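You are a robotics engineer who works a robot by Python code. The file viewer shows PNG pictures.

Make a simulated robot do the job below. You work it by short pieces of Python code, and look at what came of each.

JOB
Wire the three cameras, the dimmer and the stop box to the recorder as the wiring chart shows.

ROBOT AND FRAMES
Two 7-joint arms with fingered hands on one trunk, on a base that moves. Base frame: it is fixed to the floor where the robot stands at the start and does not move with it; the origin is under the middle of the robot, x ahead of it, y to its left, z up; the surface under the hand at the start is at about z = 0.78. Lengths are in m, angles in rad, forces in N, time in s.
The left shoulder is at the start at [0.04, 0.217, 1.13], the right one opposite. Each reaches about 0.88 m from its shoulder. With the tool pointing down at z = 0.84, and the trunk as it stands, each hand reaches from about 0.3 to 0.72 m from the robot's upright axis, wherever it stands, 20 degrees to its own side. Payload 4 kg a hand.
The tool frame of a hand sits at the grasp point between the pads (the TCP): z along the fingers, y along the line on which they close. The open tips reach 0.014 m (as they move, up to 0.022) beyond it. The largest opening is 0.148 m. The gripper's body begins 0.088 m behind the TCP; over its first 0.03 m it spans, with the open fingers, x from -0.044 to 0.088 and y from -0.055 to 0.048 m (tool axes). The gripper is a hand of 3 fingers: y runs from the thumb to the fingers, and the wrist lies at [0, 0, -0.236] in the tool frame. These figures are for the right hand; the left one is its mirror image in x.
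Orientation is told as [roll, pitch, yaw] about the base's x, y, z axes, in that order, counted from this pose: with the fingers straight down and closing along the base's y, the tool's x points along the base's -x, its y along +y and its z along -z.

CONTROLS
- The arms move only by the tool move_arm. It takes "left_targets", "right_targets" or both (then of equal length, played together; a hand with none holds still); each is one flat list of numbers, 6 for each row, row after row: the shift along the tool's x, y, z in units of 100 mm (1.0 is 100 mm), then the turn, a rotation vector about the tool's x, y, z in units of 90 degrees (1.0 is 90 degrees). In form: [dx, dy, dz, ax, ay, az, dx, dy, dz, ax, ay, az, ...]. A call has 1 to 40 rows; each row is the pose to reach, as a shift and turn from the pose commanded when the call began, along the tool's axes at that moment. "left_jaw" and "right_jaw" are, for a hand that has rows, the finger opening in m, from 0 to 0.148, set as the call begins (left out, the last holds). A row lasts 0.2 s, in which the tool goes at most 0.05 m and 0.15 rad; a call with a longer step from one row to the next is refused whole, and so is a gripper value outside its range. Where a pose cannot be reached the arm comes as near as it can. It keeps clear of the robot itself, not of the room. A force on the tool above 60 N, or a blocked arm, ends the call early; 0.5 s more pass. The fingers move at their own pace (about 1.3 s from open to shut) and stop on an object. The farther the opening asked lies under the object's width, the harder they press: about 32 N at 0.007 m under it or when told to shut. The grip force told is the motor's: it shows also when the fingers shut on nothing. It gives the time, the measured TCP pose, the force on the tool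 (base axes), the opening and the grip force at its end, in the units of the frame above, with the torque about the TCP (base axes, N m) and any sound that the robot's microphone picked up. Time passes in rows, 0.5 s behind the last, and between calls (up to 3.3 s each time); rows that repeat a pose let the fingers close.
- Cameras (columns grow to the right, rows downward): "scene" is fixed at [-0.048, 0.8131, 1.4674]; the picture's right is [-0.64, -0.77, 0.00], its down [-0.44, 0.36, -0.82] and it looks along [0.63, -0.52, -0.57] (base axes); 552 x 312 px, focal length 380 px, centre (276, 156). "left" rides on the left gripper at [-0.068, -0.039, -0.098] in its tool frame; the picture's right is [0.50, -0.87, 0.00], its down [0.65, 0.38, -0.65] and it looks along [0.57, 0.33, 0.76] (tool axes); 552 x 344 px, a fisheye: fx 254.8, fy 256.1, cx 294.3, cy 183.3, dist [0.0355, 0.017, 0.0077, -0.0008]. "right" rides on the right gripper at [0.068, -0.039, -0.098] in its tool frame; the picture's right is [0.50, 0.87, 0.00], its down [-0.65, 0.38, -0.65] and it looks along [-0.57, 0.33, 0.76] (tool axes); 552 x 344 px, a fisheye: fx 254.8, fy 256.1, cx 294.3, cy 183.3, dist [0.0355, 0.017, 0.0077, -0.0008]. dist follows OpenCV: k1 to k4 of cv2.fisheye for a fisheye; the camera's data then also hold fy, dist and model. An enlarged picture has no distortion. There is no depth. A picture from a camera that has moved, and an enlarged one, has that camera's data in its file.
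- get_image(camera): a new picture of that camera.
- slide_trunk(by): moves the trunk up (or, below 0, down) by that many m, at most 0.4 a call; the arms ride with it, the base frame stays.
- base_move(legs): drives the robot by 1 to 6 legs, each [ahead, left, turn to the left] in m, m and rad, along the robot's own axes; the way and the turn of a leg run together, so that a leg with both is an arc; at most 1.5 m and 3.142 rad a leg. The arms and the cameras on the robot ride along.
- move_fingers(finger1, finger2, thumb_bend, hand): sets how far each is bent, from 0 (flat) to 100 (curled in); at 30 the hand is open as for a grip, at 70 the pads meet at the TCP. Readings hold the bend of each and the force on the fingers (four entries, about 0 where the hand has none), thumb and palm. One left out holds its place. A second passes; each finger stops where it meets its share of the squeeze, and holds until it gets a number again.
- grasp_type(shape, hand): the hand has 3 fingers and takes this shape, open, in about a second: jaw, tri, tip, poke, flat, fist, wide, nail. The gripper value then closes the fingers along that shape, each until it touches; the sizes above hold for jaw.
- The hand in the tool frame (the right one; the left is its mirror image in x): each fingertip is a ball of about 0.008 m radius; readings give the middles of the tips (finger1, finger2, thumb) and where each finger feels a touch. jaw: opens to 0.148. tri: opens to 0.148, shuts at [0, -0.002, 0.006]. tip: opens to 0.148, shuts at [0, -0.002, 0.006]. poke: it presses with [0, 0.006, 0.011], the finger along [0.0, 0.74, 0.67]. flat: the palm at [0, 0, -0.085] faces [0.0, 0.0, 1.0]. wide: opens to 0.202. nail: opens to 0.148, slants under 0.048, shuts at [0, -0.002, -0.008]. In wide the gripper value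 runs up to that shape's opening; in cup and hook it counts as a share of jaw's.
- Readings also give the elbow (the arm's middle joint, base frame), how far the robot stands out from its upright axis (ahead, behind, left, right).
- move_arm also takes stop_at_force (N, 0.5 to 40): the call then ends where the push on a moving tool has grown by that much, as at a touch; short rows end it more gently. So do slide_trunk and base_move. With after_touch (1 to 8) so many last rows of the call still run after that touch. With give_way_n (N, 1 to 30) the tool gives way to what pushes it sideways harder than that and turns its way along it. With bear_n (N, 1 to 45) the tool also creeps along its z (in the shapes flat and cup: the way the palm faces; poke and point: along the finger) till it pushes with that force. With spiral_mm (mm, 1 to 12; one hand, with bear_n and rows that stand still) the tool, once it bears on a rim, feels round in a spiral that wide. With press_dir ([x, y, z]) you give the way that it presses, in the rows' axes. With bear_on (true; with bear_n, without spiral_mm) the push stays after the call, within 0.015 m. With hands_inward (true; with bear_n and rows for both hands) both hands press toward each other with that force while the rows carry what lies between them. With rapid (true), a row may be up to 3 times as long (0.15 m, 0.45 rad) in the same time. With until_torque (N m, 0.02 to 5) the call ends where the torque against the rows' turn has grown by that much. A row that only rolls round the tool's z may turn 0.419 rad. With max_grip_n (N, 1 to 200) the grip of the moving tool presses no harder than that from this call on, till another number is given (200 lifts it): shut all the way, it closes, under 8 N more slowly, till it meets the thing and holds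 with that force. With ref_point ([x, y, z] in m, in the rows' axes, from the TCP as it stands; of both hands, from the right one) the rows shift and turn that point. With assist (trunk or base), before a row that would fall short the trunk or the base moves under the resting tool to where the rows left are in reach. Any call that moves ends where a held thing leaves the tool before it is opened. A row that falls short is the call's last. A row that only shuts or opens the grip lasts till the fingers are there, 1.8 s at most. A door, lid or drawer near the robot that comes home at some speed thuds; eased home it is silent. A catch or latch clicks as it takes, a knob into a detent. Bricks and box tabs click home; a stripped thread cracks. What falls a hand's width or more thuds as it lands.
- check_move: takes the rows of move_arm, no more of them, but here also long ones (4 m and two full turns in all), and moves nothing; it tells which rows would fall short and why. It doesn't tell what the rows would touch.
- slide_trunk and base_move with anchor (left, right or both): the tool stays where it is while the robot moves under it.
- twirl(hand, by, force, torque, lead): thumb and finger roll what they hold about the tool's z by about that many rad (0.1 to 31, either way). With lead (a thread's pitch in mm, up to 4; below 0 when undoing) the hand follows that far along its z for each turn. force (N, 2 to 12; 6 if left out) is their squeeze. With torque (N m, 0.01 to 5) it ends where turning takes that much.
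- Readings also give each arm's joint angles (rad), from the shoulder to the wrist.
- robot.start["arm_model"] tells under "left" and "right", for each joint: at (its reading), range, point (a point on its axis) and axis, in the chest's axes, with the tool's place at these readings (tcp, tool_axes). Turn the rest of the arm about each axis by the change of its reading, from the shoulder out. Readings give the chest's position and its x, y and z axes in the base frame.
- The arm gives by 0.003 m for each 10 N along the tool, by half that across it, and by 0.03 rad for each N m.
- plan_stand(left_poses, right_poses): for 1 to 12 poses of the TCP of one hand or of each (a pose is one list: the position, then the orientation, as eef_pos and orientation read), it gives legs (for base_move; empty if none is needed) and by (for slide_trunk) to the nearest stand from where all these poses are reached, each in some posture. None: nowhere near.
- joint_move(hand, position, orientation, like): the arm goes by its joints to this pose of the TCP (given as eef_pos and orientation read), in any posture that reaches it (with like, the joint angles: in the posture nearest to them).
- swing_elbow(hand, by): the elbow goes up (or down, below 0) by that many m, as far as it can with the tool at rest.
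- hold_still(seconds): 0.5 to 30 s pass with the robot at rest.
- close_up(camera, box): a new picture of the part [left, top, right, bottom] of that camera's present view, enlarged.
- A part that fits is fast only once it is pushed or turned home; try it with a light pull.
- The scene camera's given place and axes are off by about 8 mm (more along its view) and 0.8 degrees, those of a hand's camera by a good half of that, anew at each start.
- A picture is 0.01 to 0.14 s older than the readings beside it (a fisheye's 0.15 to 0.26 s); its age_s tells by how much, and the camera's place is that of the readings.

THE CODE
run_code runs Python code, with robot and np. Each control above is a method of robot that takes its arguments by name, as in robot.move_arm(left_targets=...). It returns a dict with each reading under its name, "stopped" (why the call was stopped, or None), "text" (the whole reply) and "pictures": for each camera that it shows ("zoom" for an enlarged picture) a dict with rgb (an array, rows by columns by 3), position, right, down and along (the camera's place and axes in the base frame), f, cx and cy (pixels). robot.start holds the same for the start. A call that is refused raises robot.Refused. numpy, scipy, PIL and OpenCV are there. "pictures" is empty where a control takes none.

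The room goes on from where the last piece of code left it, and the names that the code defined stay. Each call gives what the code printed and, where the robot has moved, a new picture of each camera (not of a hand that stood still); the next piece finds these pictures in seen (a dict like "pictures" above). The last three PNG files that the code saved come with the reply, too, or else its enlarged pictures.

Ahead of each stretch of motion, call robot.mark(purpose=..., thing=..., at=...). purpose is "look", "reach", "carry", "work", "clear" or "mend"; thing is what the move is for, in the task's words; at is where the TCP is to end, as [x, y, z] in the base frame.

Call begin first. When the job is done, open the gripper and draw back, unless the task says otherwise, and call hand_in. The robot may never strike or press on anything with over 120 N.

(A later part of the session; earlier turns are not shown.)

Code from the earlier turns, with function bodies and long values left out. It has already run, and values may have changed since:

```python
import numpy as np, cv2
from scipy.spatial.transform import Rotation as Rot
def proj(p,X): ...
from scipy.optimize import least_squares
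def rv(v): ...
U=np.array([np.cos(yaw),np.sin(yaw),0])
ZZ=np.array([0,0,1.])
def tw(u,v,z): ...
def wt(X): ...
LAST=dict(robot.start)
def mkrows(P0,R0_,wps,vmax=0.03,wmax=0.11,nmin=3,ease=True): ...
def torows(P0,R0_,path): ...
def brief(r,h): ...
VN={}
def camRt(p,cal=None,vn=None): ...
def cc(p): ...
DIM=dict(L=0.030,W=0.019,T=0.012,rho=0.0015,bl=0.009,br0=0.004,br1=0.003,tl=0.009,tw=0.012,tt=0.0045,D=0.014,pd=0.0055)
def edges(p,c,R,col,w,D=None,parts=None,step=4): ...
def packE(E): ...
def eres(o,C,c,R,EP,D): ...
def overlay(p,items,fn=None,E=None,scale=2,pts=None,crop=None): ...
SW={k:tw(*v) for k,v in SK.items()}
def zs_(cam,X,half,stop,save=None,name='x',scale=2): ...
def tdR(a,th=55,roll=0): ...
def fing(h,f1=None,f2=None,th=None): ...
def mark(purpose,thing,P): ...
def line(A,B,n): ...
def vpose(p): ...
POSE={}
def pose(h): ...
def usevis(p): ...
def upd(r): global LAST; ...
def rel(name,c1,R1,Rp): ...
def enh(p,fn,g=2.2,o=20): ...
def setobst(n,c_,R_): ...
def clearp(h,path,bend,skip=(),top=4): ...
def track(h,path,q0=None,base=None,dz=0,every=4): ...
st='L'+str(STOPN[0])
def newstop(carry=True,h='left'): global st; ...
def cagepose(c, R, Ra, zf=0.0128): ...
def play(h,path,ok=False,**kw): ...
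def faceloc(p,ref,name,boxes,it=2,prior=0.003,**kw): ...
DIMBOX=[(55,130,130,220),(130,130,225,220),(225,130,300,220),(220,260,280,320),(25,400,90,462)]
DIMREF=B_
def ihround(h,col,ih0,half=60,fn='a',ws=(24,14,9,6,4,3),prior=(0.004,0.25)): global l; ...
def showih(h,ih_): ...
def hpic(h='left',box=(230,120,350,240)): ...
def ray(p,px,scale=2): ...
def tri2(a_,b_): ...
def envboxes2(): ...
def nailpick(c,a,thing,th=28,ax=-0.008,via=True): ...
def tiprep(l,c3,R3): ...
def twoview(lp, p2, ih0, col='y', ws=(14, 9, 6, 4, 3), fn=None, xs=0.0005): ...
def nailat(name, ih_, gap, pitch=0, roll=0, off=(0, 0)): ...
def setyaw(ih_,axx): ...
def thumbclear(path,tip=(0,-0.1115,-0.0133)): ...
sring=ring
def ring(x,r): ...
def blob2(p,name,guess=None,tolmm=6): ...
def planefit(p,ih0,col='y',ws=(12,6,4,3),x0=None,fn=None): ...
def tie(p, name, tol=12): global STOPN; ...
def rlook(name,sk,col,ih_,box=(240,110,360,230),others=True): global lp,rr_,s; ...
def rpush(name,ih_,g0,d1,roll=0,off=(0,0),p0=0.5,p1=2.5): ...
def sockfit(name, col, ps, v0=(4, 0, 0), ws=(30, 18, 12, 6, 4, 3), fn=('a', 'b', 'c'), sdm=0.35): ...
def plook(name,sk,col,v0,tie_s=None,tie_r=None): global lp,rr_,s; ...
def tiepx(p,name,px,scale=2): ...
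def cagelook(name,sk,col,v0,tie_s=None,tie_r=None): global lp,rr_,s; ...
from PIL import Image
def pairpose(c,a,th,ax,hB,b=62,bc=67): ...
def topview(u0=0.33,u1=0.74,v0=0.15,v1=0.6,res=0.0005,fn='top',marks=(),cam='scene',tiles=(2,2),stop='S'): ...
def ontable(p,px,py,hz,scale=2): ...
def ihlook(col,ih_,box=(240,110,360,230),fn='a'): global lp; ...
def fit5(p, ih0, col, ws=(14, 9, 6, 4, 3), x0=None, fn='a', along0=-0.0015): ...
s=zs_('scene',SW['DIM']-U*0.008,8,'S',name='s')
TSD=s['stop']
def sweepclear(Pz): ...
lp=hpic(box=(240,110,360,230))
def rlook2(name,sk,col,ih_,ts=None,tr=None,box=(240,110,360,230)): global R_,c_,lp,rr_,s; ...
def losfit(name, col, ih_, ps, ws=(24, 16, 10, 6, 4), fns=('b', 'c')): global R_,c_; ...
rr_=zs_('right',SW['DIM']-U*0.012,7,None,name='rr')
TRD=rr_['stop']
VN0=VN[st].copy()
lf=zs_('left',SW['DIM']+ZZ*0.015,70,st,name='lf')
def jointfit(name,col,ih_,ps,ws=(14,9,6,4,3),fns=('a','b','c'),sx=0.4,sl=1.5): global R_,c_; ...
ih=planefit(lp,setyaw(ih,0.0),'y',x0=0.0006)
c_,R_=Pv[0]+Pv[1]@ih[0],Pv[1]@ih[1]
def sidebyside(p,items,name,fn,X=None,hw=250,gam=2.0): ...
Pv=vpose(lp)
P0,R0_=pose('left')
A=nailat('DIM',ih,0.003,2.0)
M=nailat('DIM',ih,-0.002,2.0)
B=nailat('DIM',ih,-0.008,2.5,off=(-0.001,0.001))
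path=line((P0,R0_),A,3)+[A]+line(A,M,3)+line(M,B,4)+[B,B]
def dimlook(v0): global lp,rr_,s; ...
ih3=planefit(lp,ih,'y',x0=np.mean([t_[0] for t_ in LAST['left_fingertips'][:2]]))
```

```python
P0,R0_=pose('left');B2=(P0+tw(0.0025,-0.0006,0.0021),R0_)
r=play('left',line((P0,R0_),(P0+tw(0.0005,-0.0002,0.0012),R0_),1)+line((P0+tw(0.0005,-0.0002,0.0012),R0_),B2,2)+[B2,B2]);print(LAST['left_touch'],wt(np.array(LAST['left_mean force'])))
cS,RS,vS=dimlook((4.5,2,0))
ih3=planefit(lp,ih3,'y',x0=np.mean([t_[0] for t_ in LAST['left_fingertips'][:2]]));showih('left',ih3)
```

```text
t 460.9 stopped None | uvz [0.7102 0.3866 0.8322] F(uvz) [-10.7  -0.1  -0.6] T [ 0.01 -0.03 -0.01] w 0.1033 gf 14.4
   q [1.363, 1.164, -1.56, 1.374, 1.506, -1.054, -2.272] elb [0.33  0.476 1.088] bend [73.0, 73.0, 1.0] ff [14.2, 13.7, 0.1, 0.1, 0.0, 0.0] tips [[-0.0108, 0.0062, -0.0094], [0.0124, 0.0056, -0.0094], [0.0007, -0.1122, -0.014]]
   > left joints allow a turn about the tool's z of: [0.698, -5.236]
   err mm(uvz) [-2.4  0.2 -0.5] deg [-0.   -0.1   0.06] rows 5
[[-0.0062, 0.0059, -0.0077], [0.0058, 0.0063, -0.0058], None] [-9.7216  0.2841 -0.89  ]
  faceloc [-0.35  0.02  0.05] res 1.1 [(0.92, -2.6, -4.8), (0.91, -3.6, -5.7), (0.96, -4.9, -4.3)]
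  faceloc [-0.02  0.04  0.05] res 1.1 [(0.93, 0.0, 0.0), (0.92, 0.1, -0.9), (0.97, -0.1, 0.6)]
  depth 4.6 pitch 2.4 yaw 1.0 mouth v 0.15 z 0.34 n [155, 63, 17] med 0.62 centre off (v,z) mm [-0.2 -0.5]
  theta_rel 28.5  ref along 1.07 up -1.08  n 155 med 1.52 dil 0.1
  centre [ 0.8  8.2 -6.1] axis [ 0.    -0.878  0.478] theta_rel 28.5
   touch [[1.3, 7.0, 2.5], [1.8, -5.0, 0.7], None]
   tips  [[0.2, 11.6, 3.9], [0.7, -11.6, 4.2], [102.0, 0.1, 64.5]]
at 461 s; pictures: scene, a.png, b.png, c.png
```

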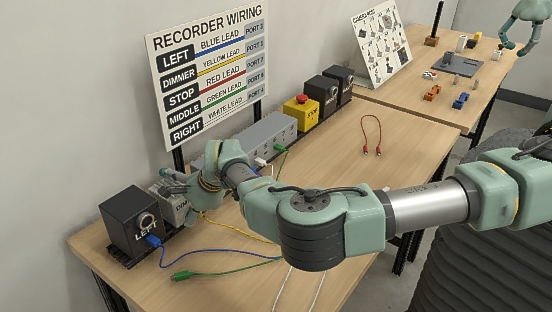

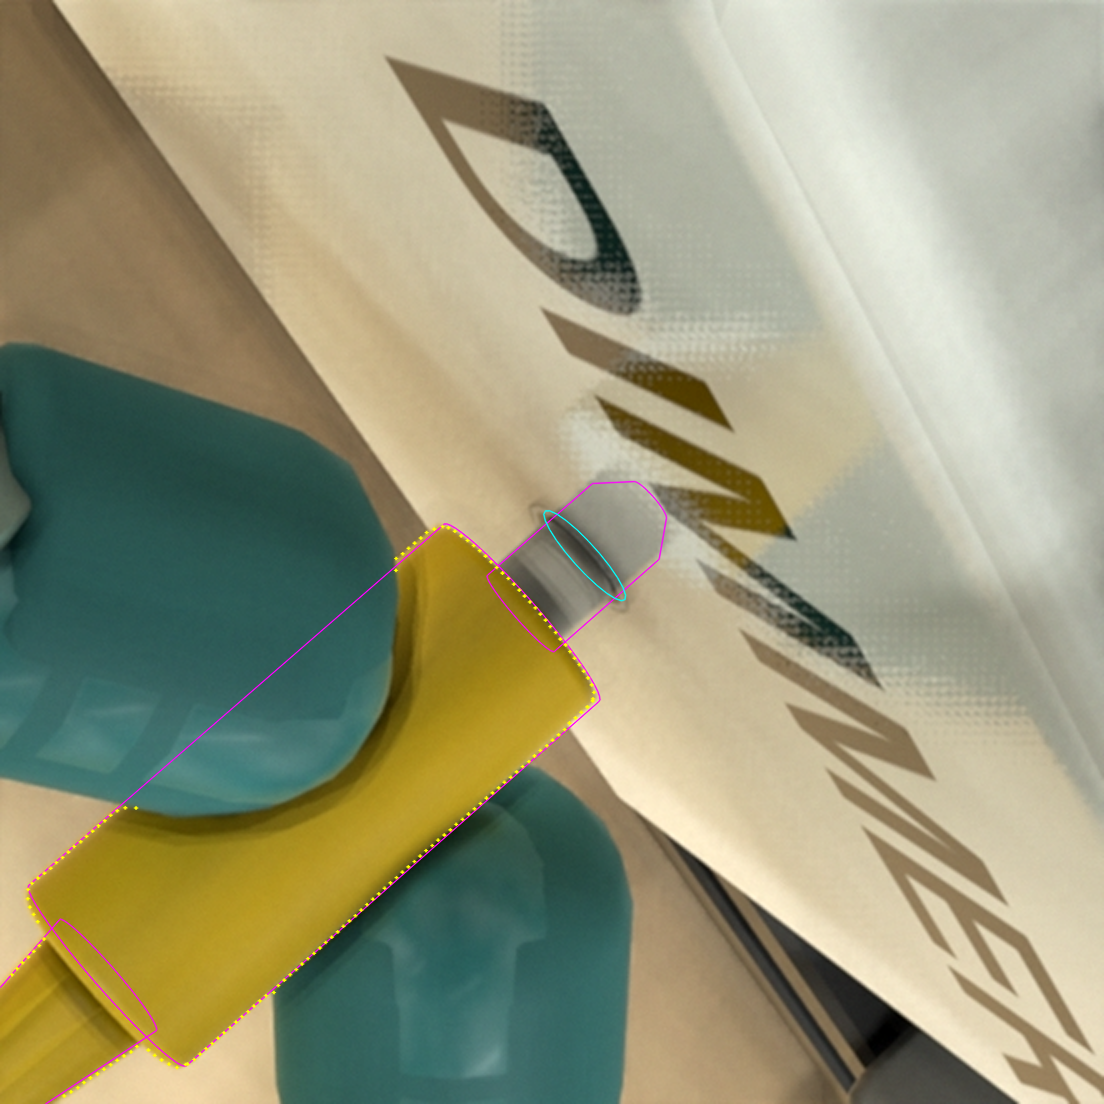

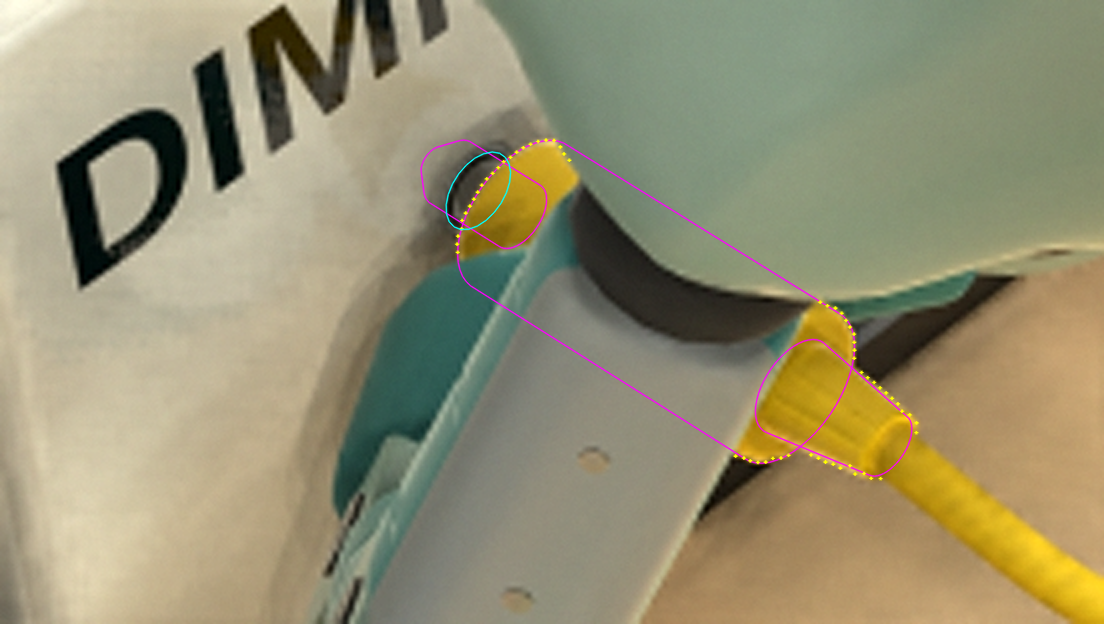

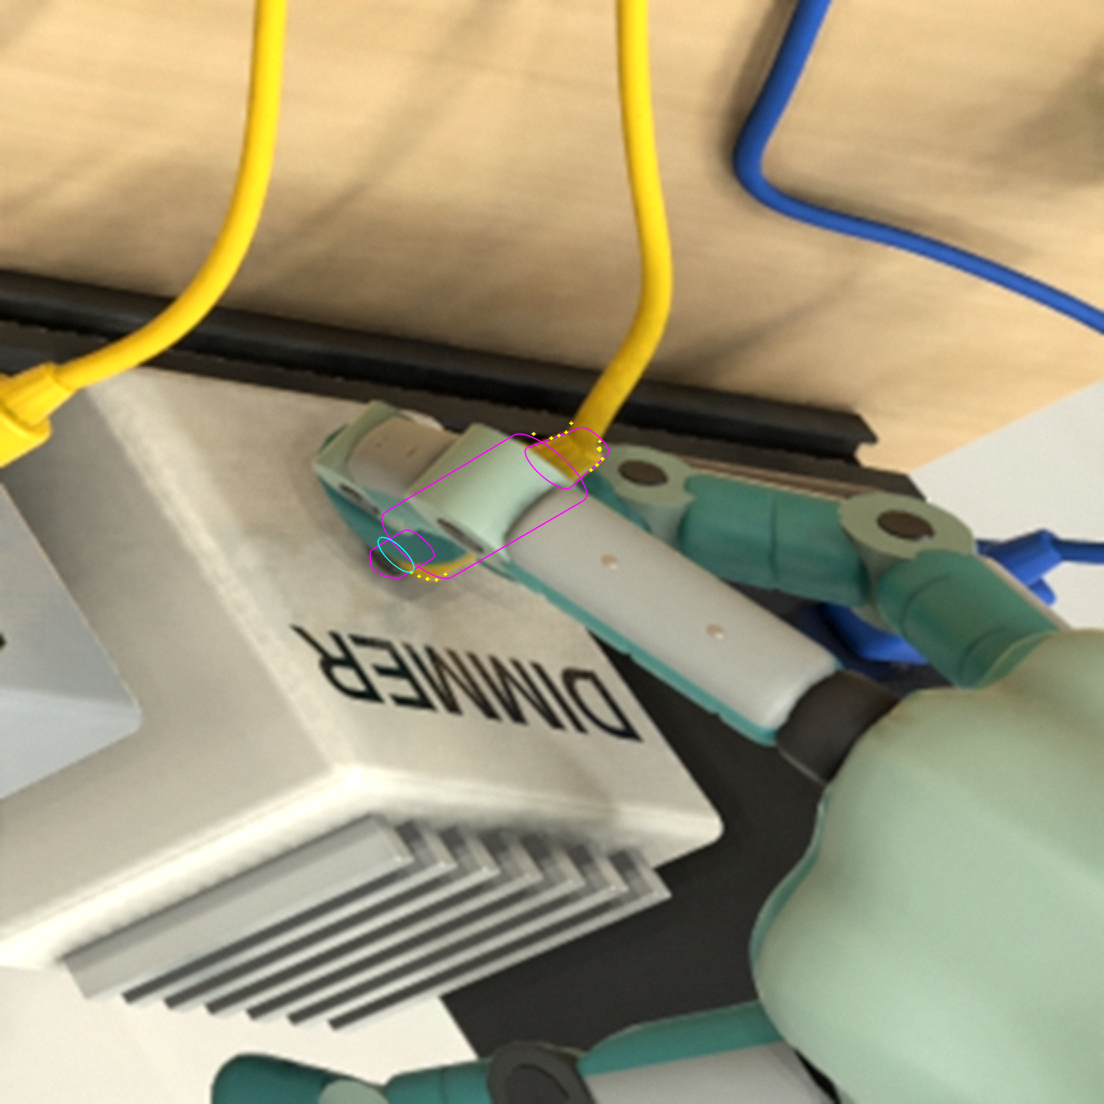

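```python
P0,R0_=pose('left');B3=(P0+tw(0.002,-0.0004,0.0011),R0_)
r=play('left',line((P0,R0_),B3,2)+[B3,B3]);print(LAST['left_touch'],wt(np.array(LAST['left_mean force'])))
rr_=None
def dimlook(v0):
    global lp,s
    newstop(True,'left');lf=zs_('left',SW['DIM']+ZZ*0.015,70,st,name='lf');faceloc(lf,DIMREF,'DIM',DIMBOX[:3])
    lp=hpic(box=(250,110,370,230));s=zs_('scene',SW['DIM']-U*0.012,10,'S',name='s');s['stop']=TSD
    return sockfit('DIM','y',[lp,s],v0=v0,ws=(24,18,12,6,4,3))
cS,RS,vS=dimlook((5,1,0))
```

```text
t 461.8 stopped None | uvz [0.7134 0.3867 0.8339] F(uvz) [-12.2  -0.1  -1.1] T [ 0.02 -0.04  0.01] w 0.104 gf 14.7
   q [1.367, 1.159, -1.559, 1.363, 1.513, -1.059, -2.279] elb [0.331 0.475 1.089] bend [73.0, 72.0, 1.0] ff [14.3, 14.0, 0.1, 0.0, 0.1, 0.1] tips [[-0.0111, 0.0065, -0.009], [0.0118, 0.0071, -0.0091], [0.0007, -0.1122, -0.014]]
   > left joints allow a turn about the tool's z of: [0.698, -5.236]
   err mm(uvz) [1.2 0.6 0.6] deg [-0.11  0.07 -0.11] rows 4
[[-0.0057, 0.0066, -0.0068], [0.0062, 0.0081, -0.0052], None] [-11.7127   0.5146  -0.85  ]
  faceloc [-0.23 -0.64  0.01] res 1.1 [(0.9, -5.1, -3.6), (0.9, -5.8, -4.5), (0.95, -6.7, -3.0)]
  faceloc [-0.01  0.03  0.03] res 1.1 [(0.9, 0.0, -0.1), (0.91, 0.0, -0.9), (0.95, -0.1, 0.7)]
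  depth 5.0 pitch 0.1 yaw 1.5 mouth v 0.57 z 0.59 n [149, 66] med 0.41 centre off (v,z) mm [0.1 0.6]
at 462 s; pictures: scene, a.png, b.png
```

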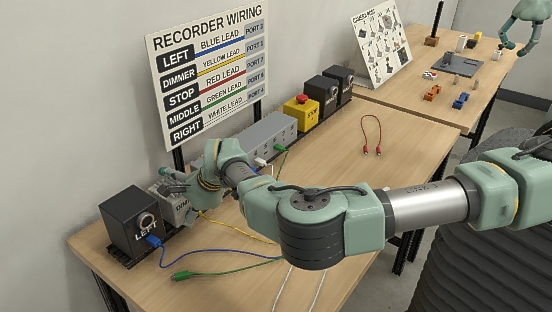

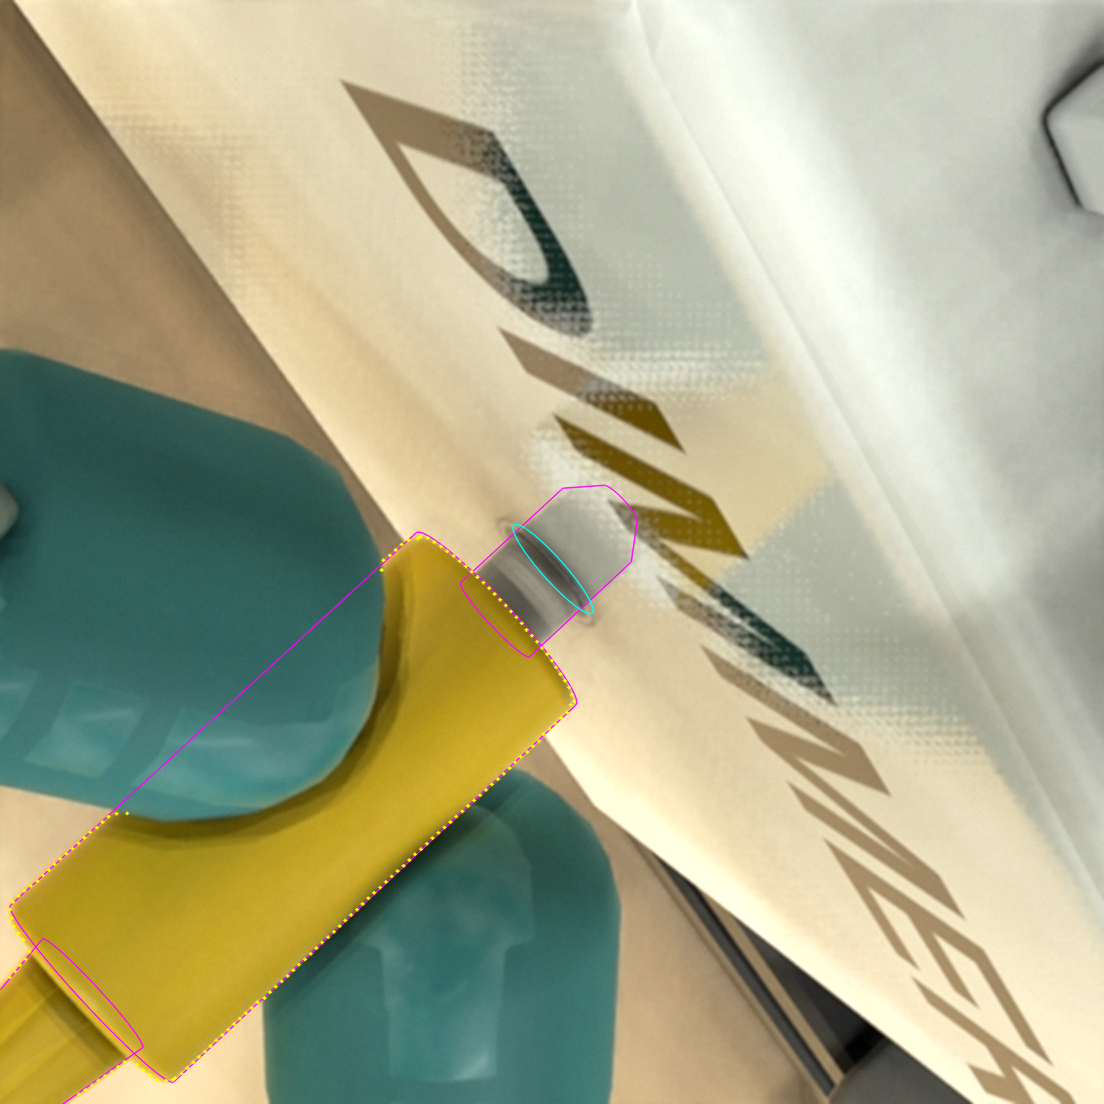

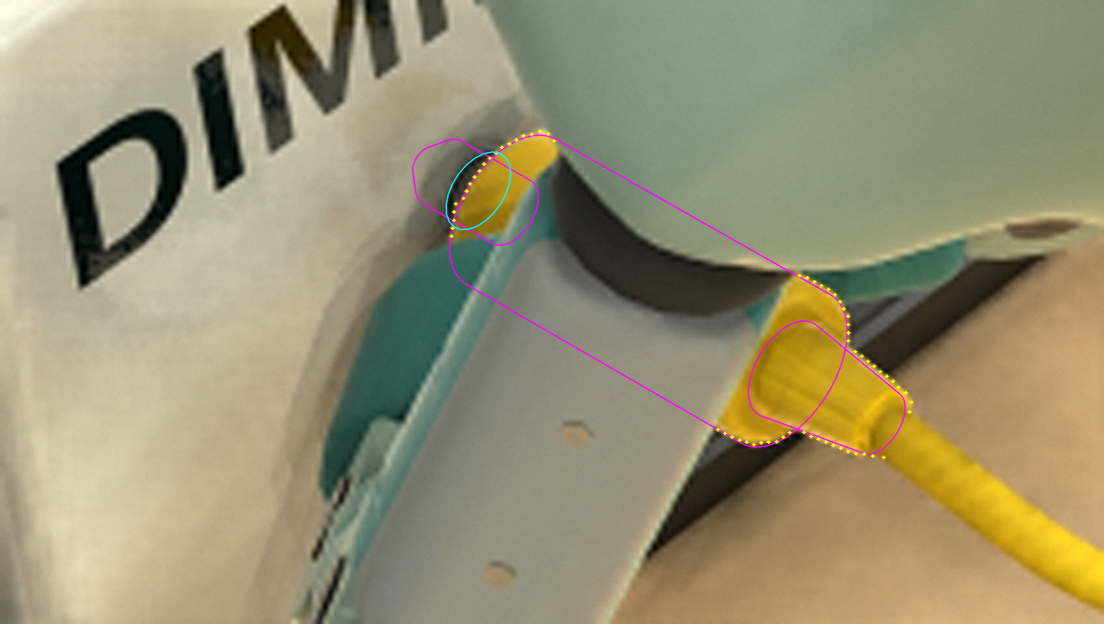

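```python
P0,R0_=pose('left');Un=(P0+tw(-0.0062,0.0018,-0.003),R0_)
r=play('left',line((P0,R0_),Un,3)+[Un,Un]);print(LAST['left_touch'],wt(np.array(LAST['left_mean force'])))
cS,RS,vS=dimlook((5,1,0))
```

```text
t 462.9 stopped None | uvz [0.7107 0.3864 0.8317] F(uvz) [-2.  -0.6 -0.9] T [0.   0.02 0.02] w 0.1017 gf 11.9
   q [1.36, 1.171, -1.557, 1.384, 1.501, -1.049, -2.269] elb [0.329 0.477 1.091] bend [73.0, 73.0, 1.0] ff [12.2, 12.4, 0.1, 0.0, 0.0, 0.0] tips [[-0.0115, 0.0039, -0.0102], [0.0121, 0.0046, -0.0099], [0.0007, -0.1122, -0.014]]
   > left joints allow a turn about the tool's z of: [0.698, -5.236]
   err mm(uvz) [ 3.4 -2.2  0.8] deg [ 0.34  0.02 -0.08] rows 5
[[-0.0064, 0.0053, -0.0082], [0.0057, 0.0049, -0.0059], None] [-2.9026 -0.569  -0.65  ]
  faceloc [-5.78 11.75 19.96] res 27.5 [(0.38, 15.8, 18.0), (0.51, 18.0, 18.0), (0.33, -15.0, 18.0)]
  faceloc [-0.5   0.46  2.39] res 27.9 [(0.51, -1.5, 5.1), (0.5, 18.0, 4.3), (0.42, -4.7, 5.1)]
  depth 5.7 pitch -0.2 yaw 1.4 mouth v -0.03 z -0.01 n [10, 56] med 0.43 centre off (v,z) mm [-0.5  0. ]
at 463 s; pictures: scene, a.png, b.png
```

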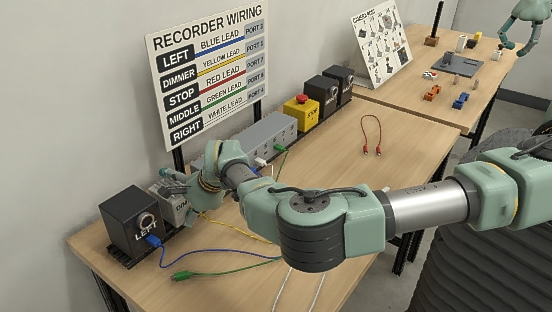

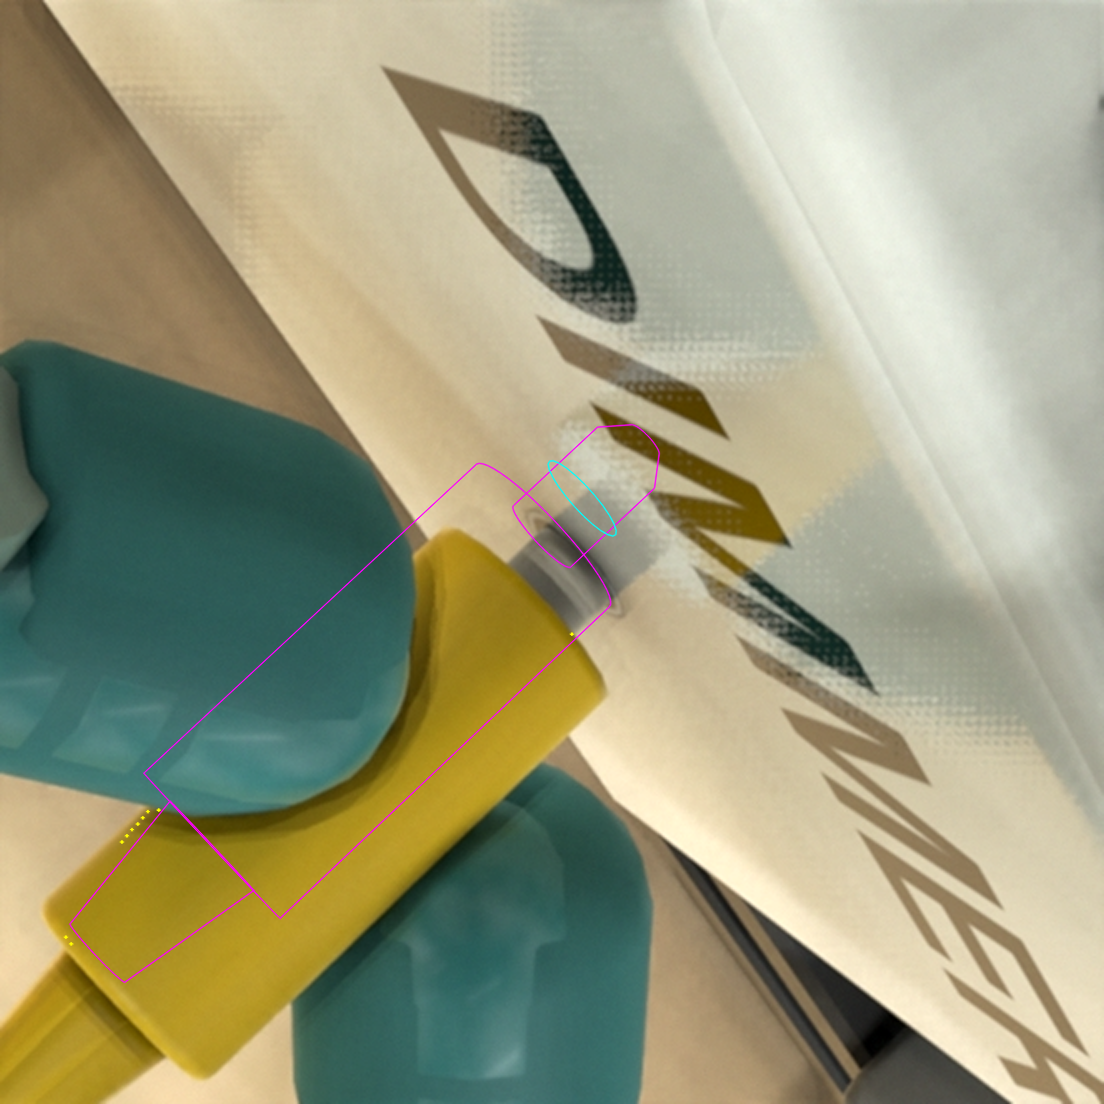

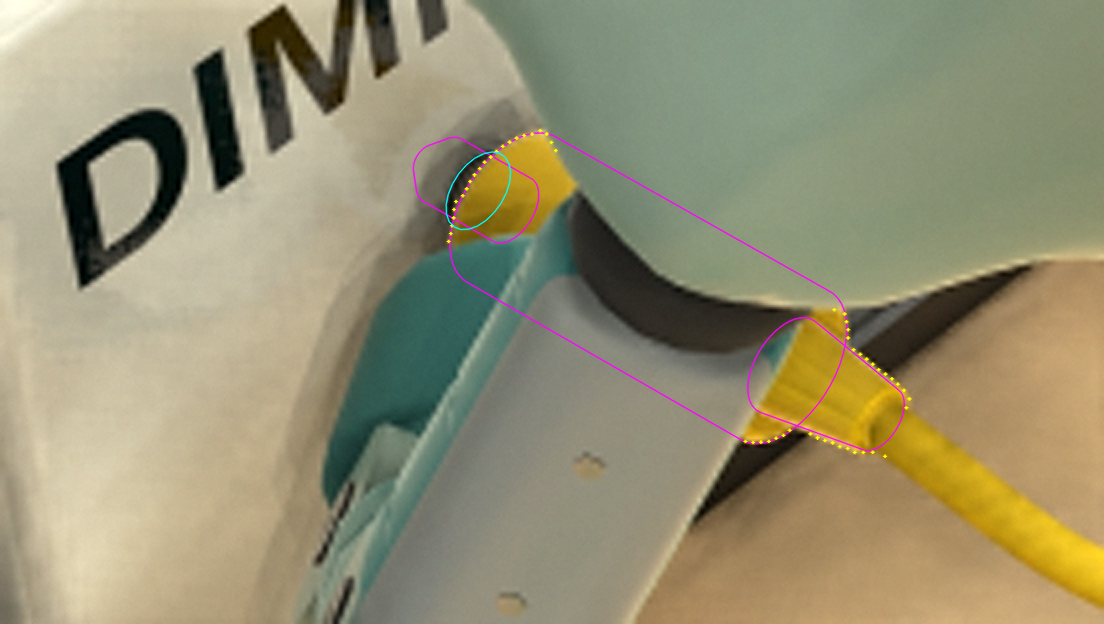

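```python
mark('work','yellow plug into the dimmer',pose('left')[0])
r=fing('left',46,46)
r=upd(robot.hold_still(seconds=0.5));brief(r,'left')
def dimlook(v0,carry=False,vn0=None):
    global lp,s
    newstop(carry,'left')
    if vn0 is not None: VN[st]=vn0.copy()
    lf=zs_('left',SW['DIM']+ZZ*0.015,70,st,name='lf');faceloc(lf,DIMREF,'DIM',DIMBOX[:3])
    lp=zs_('left',SW['DIM']-U*0.02,60,st,name='l');s=zs_('scene',SW['DIM']-U*0.012,10,'S',name='s');s['stop']=TSD
    return sockfit('DIM','y',[lp,s],v0=v0,ws=(24,18,12,6,4,3))
cS,RS,vS=dimlook((5,0,1))
```

```text
t 464.3 stopped None | uvz [0.7108 0.3869 0.8316] F(uvz) [ 0.2 -0.  -0.3] T [0.01 0.02 0.02] w 0.1261 gf 0.0
   q [1.36, 1.173, -1.557, 1.384, 1.501, -1.047, -2.269] elb [0.329 0.477 1.091] bend [51.0, 51.0, 1.0] ff [0.0, 0.0, 0.0, 0.0, 0.1, 0.0] tips [[-0.0391, 0.021, 0.003], [0.0384, 0.0224, 0.0035], [0.0007, -0.1122, -0.014]]
t 464.8 stopped None | uvz [0.7108 0.3869 0.8316] F(uvz) [ 0.2 -1.3  0.3] T [ 0.01 -0.01  0.  ] w 0.1314 gf 0.0
   q [1.36, 1.173, -1.557, 1.384, 1.501, -1.047, -2.269] elb [0.329 0.477 1.091] bend [46.0, 46.0, 1.0] ff [0.0, 0.1, 0.1, 0.0, 0.0, 0.0] tips [[-0.0446, 0.0258, 0.0064], [0.0454, 0.0263, 0.0068], [0.0007, -0.1122, -0.014]]
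  faceloc [0.31 1.3  1.78] res 0.3 [(0.98, 8.8, 13.4), (0.97, 9.7, 13.0), (0.94, 10.7, 13.4)]
  faceloc [0.   0.01 0.01] res 0.4 [(0.99, 0.1, 0.2), (0.97, 0.1, -0.2), (0.95, 0.1, 0.2)]
  depth 5.0 pitch -1.5 yaw 0.2 mouth v 0.14 z 0.22 n [232, 60] med 0.45 centre off (v,z) mm [0.1 0.7]
at 465 s; pictures: scene, left, a.png, b.png
```

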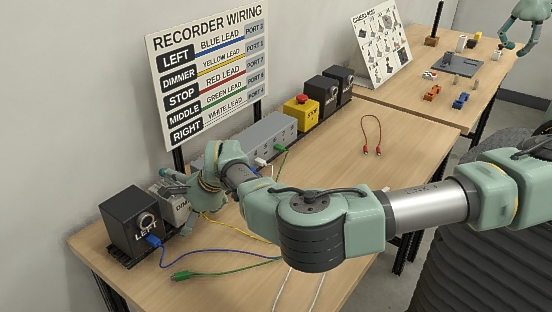

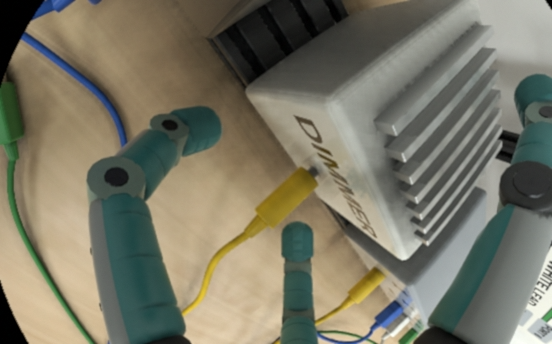

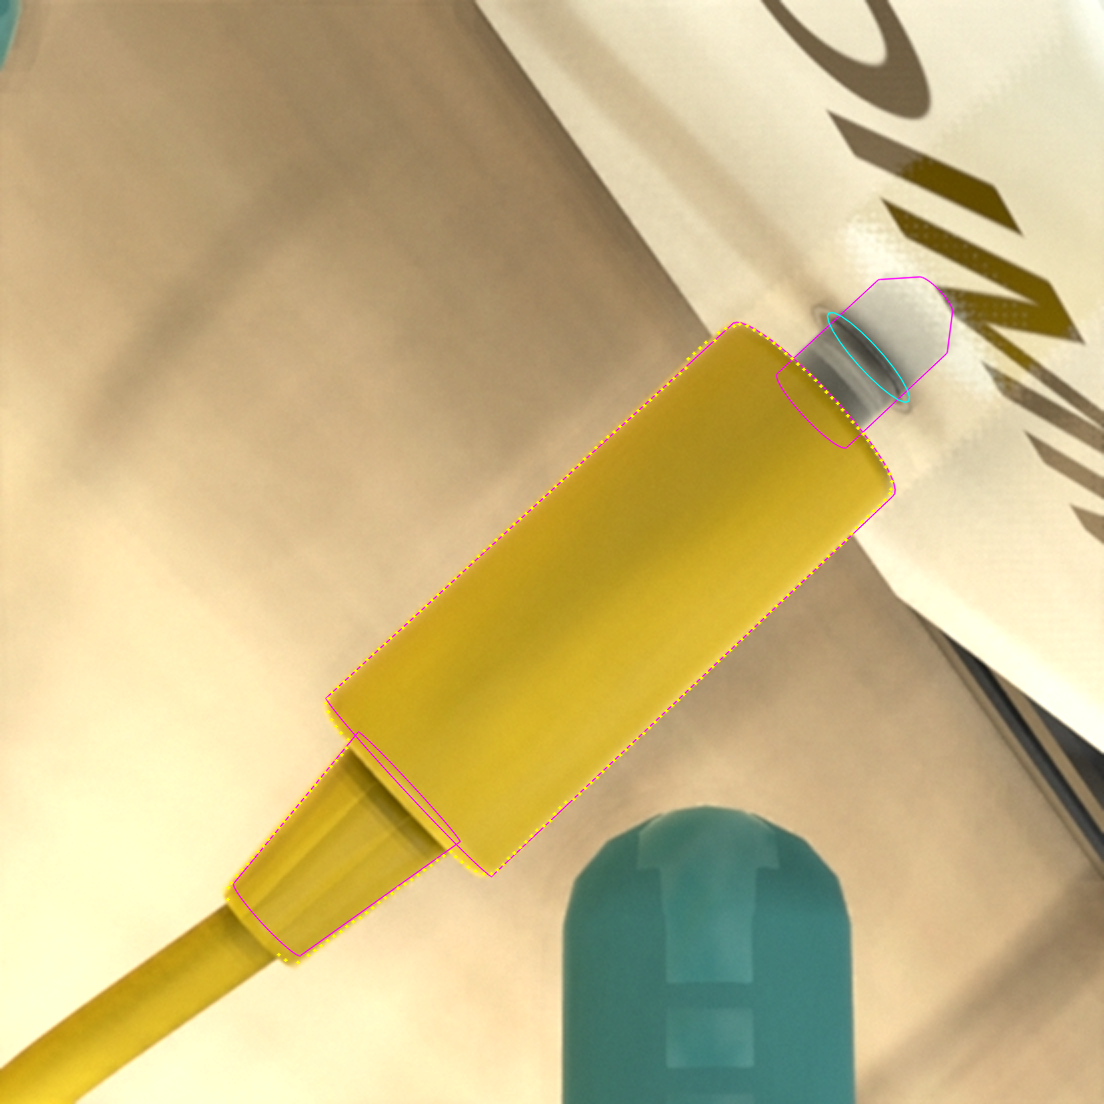

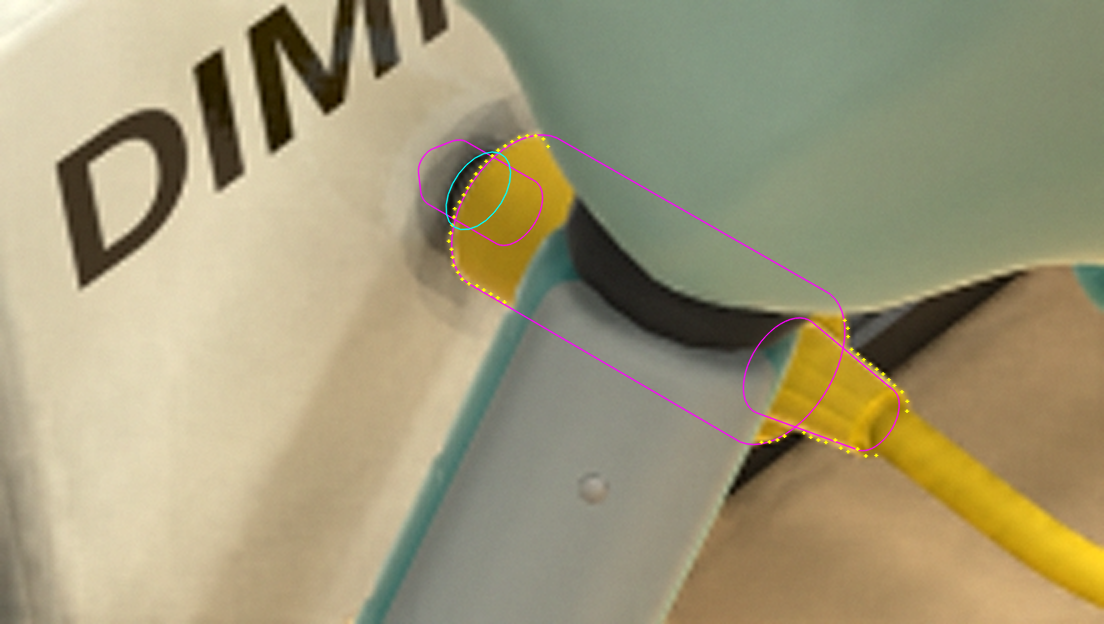

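```python
usevis(lp);P0,R0_=pose('left');setobst('y1',cS,RS)
Ra=tdR(U,83);Pc=cagepose(cS,RS,Ra,0.0140);print(wt(Pc[0]))
mid=(P0*0.45+Pc[0]*0.55+ZZ*0.004,R0_@rv(Rot.from_matrix(R0_.T@Ra).as_rotvec()*0.45))
path=mkrows(P0,R0_,[mid,Pc],vmax=0.008,wmax=0.075)
clearp('left',path,[46,46,30],top=3);thumbclear(path);track('left',path,every=2)
print(robot.check_move(left_targets=torows(P0,R0_,path))['text'])
clearp('left',[Pc],[63,63,63]);print(sweepclear(Pc))
```

```text
visual-read tcp mm [ 0.6  0.9 -0. ] [ 0.01 -0.01  0.14]
[0.6728 0.3872 0.836 ]
   plugs mm: [('y1', 32.9, 'f2ball', 3), ('g2', 42.1, 'f1pip', 13), ('y2', 51.9, 'f2dip', 0)]
   clearance mm: [('dim', np.float64(-9.5), 'thdip', 0), ('table', np.float64(20.5), 'f2pip', 13), ('LEFT', np.float64(20.5), 'cam', 0)]
   thumb (6.1, 'dim')
    1 [ 1.32  1.2  -1.56  1.44  1.38 -0.96 -2.21] elb [0.32 0.49 1.09] m 0.80 dq 0.08
    3 [ 1.23  1.27 -1.53  1.58  1.07 -0.82 -2.01] elb [0.3  0.5  1.09] m 0.93 dq 0.17
    5 [ 1.09  1.32 -1.47  1.68  0.67 -0.73 -1.72] elb [0.28 0.51 1.08] m 0.83 dq 0.21
    7 [ 0.92  1.34 -1.38  1.74  0.24 -0.7  -1.37] elb [0.26 0.52 1.07] m 0.77 dq 0.22
    9 [ 0.75  1.33 -1.3   1.75 -0.16 -0.76 -1.02] elb [0.25 0.52 1.05] m 0.76 dq 0.19
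    11 [ 0.63  1.3  -1.26  1.72 -0.46 -0.88 -0.73] elb [0.25 0.52 1.03] m 0.79 dq 0.13
    13 [ 0.59  1.28 -1.25  1.69 -0.57 -0.94 -0.63] elb [0.25 0.52 1.03] m 0.82 dq 0.03
every row is in reach
left fingertips at the last pose, as now bent (base frame): [[0.556, 0.577, 0.809], [0.577, 0.49, 0.809], [0.563, 0.533, 0.948]]
   plugs mm: [('y1', 5.9, 'thball', 0), ('g2', 56.4, 'f1pip', 0), ('y2', 75.2, 'f2pip', 0), ('inLEFT', 77.6, 'f1dip', 0)]
   clearance mm: [('table', np.float64(25.6), 'body', 0), ('dim', np.float64(29.2), 'thtip', 0), ('rail', np.float64(43.9), 'f1tip', 0)]
(26.5, 'dim', -0.055)
at 465 s; pictures: scene
```

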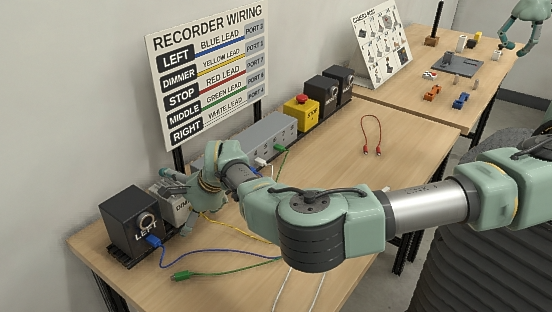

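```python
mark('reach','yellow plug in the dimmer',Pc[0])
r=play('left',path)
r=fing('left',63,63,63)
r=upd(robot.hold_still(seconds=0.9));brief(r,'left');print(LAST['left_touch'])
cS,RS,vS=dimlook((5,-1,0));Pv=vpose(lp)
print('rear face in tool',(Pv[1].T@(cS-RS[:,0]*0.0147-Pv[0])*1000).round(1),'boot 6 mm behind',(Pv[1].T@(cS-RS[:,0]*0.0207-Pv[0])*1000).round(1))
```

```text
t 468.1 stopped None | uvz [0.6716 0.387  0.8353] F(uvz) [-1.4 -0.1  0.3] T [-0.02  0.01  0.  ] w 0.1314 gf 0.1
   q [0.675, 1.306, -1.349, 1.719, -0.55, -0.962, -0.595] elb [0.25  0.516 1.028] bend [46.0, 46.0, 1.0] ff [0.0, 0.1, 0.0, 0.1, 0.1, 0.0] tips [[-0.0446, 0.0258, 0.0064], [0.0456, 0.0268, 0.0056], [0.0007, -0.1122, -0.014]]
   > left joints allow a turn about the tool's z of: [2.618, -6.283]
   err mm(uvz) [-0.6  0.7 -0.7] deg [0.09 0.3  0.06] rows 14
t 469.5 stopped None | uvz [0.6716 0.3872 0.8352] F(uvz) [ 1.   0.1 -0.2] T [-0.02 -0.01  0.02] w 0.0288 gf 0.1
   q [0.675, 1.306, -1.349, 1.719, -0.55, -0.962, -0.597] elb [0.25  0.516 1.028] bend [63.0, 63.0, 62.0] ff [0.0, 0.0, 0.0, 0.0, 0.0, 0.0] tips [[-0.0185, 0.011, 0.0058], [0.0183, 0.0109, 0.0059], [-0.0007, -0.0292, 0.0081]]
t 470.4 stopped None | uvz [0.6716 0.3872 0.8352] F(uvz) [-0.1 -0.3 -0.3] T [-0.02  0.   -0.02] w 0.0216 gf 0.0
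   q [0.675, 1.306, -1.349, 1.719, -0.55, -0.962, -0.597] elb [0.25  0.516 1.028] bend [63.0, 63.0, 63.0] ff [0.1, 0.0, 0.0, 0.0, 0.1, 0.0] tips [[-0.0185, 0.011, 0.0058], [0.0179, 0.0103, 0.0058], [0.0001, -0.021, 0.0064]]
[[-0.0064, 0.0053, -0.0082], [0.0057, 0.0049, -0.0059], None]
  faceloc [-0.02  2.01 -0.83] res 0.2 [(0.99, 10.1, -4.0), (0.99, 10.0, -4.2), (0.99, 10.0, -4.3)]
  faceloc [-0.04  0.02  0.01] res 0.2 [(0.99, 0.1, 0.1), (0.99, 0.0, 0.0), (0.99, 0.0, -0.1)]
  depth 5.2 pitch -0.2 yaw 1.5 mouth v 0.32 z 0.51 n [141, 112] med 0.56 centre off (v,z) mm [-0.2  0.6]
rear face in tool [ 0.6 -2.1 15. ] boot 6 mm behind [ 0.8 -1.4  9. ]
at 470 s; pictures: scene, left, a.png, b.png
```

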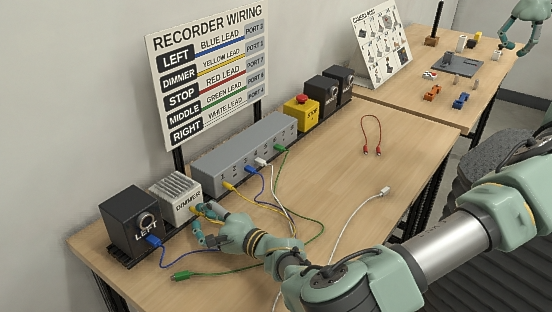

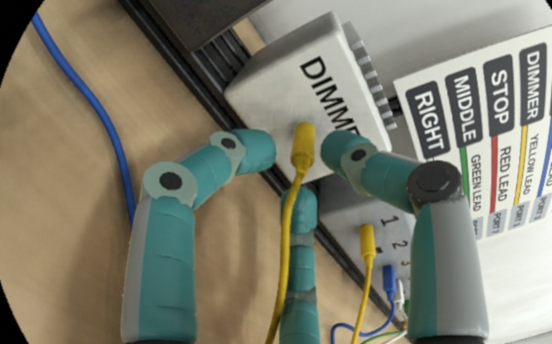

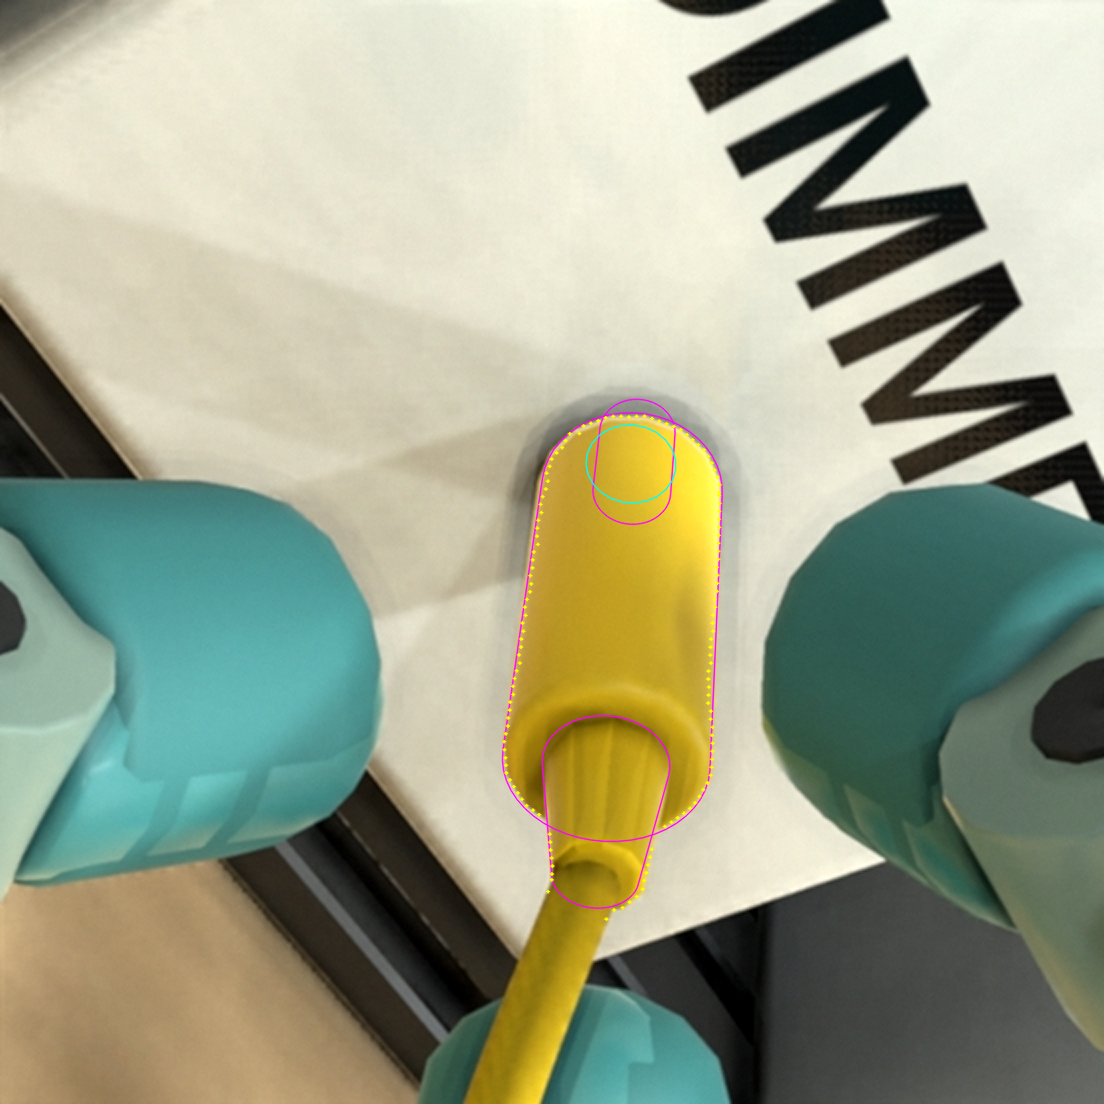

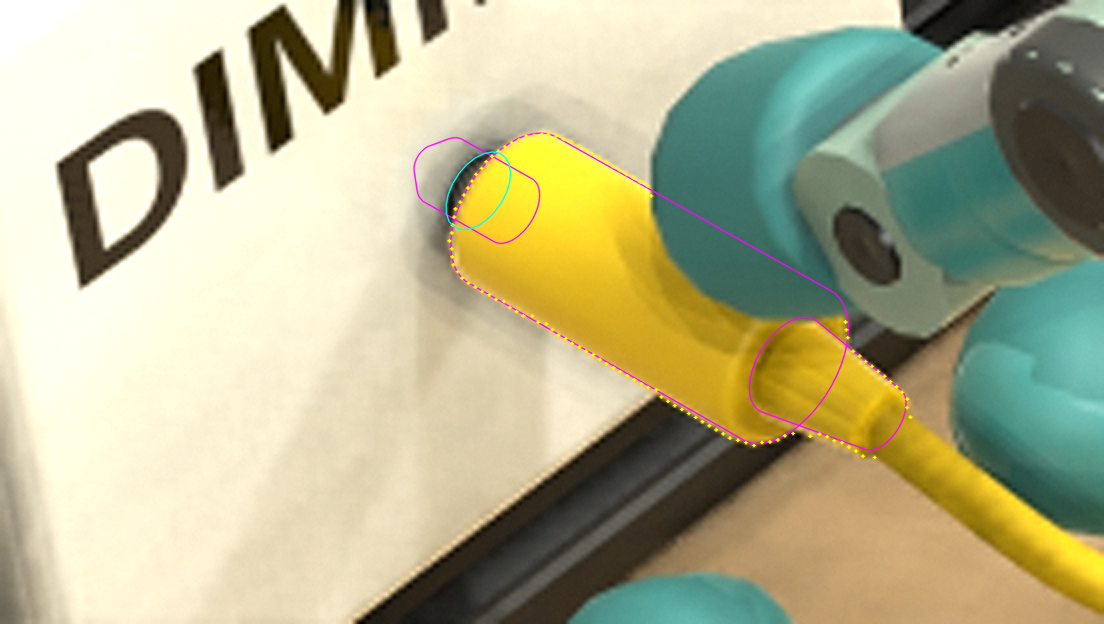

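```python
usevis(lp);P0,R0_=pose('left')
A=(P0+R0_@np.array([0.0005,-0.0026,0.001]),R0_)
mark('work','yellow plug into the dimmer',A[0]+U*0.006)
r=play('left',line((P0,R0_),A,2))
r=fing('left',73,73,73);print(LAST['left_touch'],wt(np.array(LAST['left_contact_force'])))
t_=np.array(LAST['left_fingertips']);print('ring centre',t_.mean(0)*1000)
z=robot.close_up(camera='left',box=[240,100,360,220])
```

```text
visual-read tcp mm [ 0.2  0.1 -0.7] [-0.06  0.15  0.02]
t 471.1 stopped None | uvz [0.673  0.3868 0.8368] F(uvz) [ 0.1 -0.2  0.3] T [0.02 0.01 0.01] w 0.0216 gf 0.1
   q [0.681, 1.307, -1.349, 1.721, -0.545, -0.958, -0.604] elb [0.252 0.517 1.029] bend [63.0, 63.0, 63.0] ff [0.1, 0.0, 0.0, 0.0, 0.0, 0.0] tips [[-0.0185, 0.011, 0.0058], [0.0179, 0.0103, 0.0058], [0.0001, -0.021, 0.0064]]
   > left joints allow a turn about the tool's z of: [2.618, -6.283]
   err mm(uvz) [ 0.1  0.1 -0.9] deg [ 0. -0. -0.] rows 2
t 472.4 stopped None | uvz [0.6737 0.3864 0.8375] F(uvz) [-1.1 -0.4  1.4] T [-0.04  0.01  0.  ] w 0.0 gf 10.9
   q [0.681, 1.307, -1.347, 1.723, -0.545, -0.96, -0.604] elb [0.251 0.521 1.034] bend [69.0, 69.0, 70.0] ff [6.7, 7.1, 0.1, 0.1, 7.8, 0.0] tips [[-0.0093, 0.0066, 0.0061], [0.0074, 0.006, 0.0054], [0.0, -0.0031, 0.0053]]
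[[-0.0042, 0.0052, 0.0069], [0.0032, 0.0052, 0.0061], [-0.0002, 0.0022, 0.006]] [-1.1356 -0.4476  1.4   ]
ring centre [-0.6333  3.1667  5.6   ]
at 472 s; pictures: scene, left, 1807_zoom.png
```

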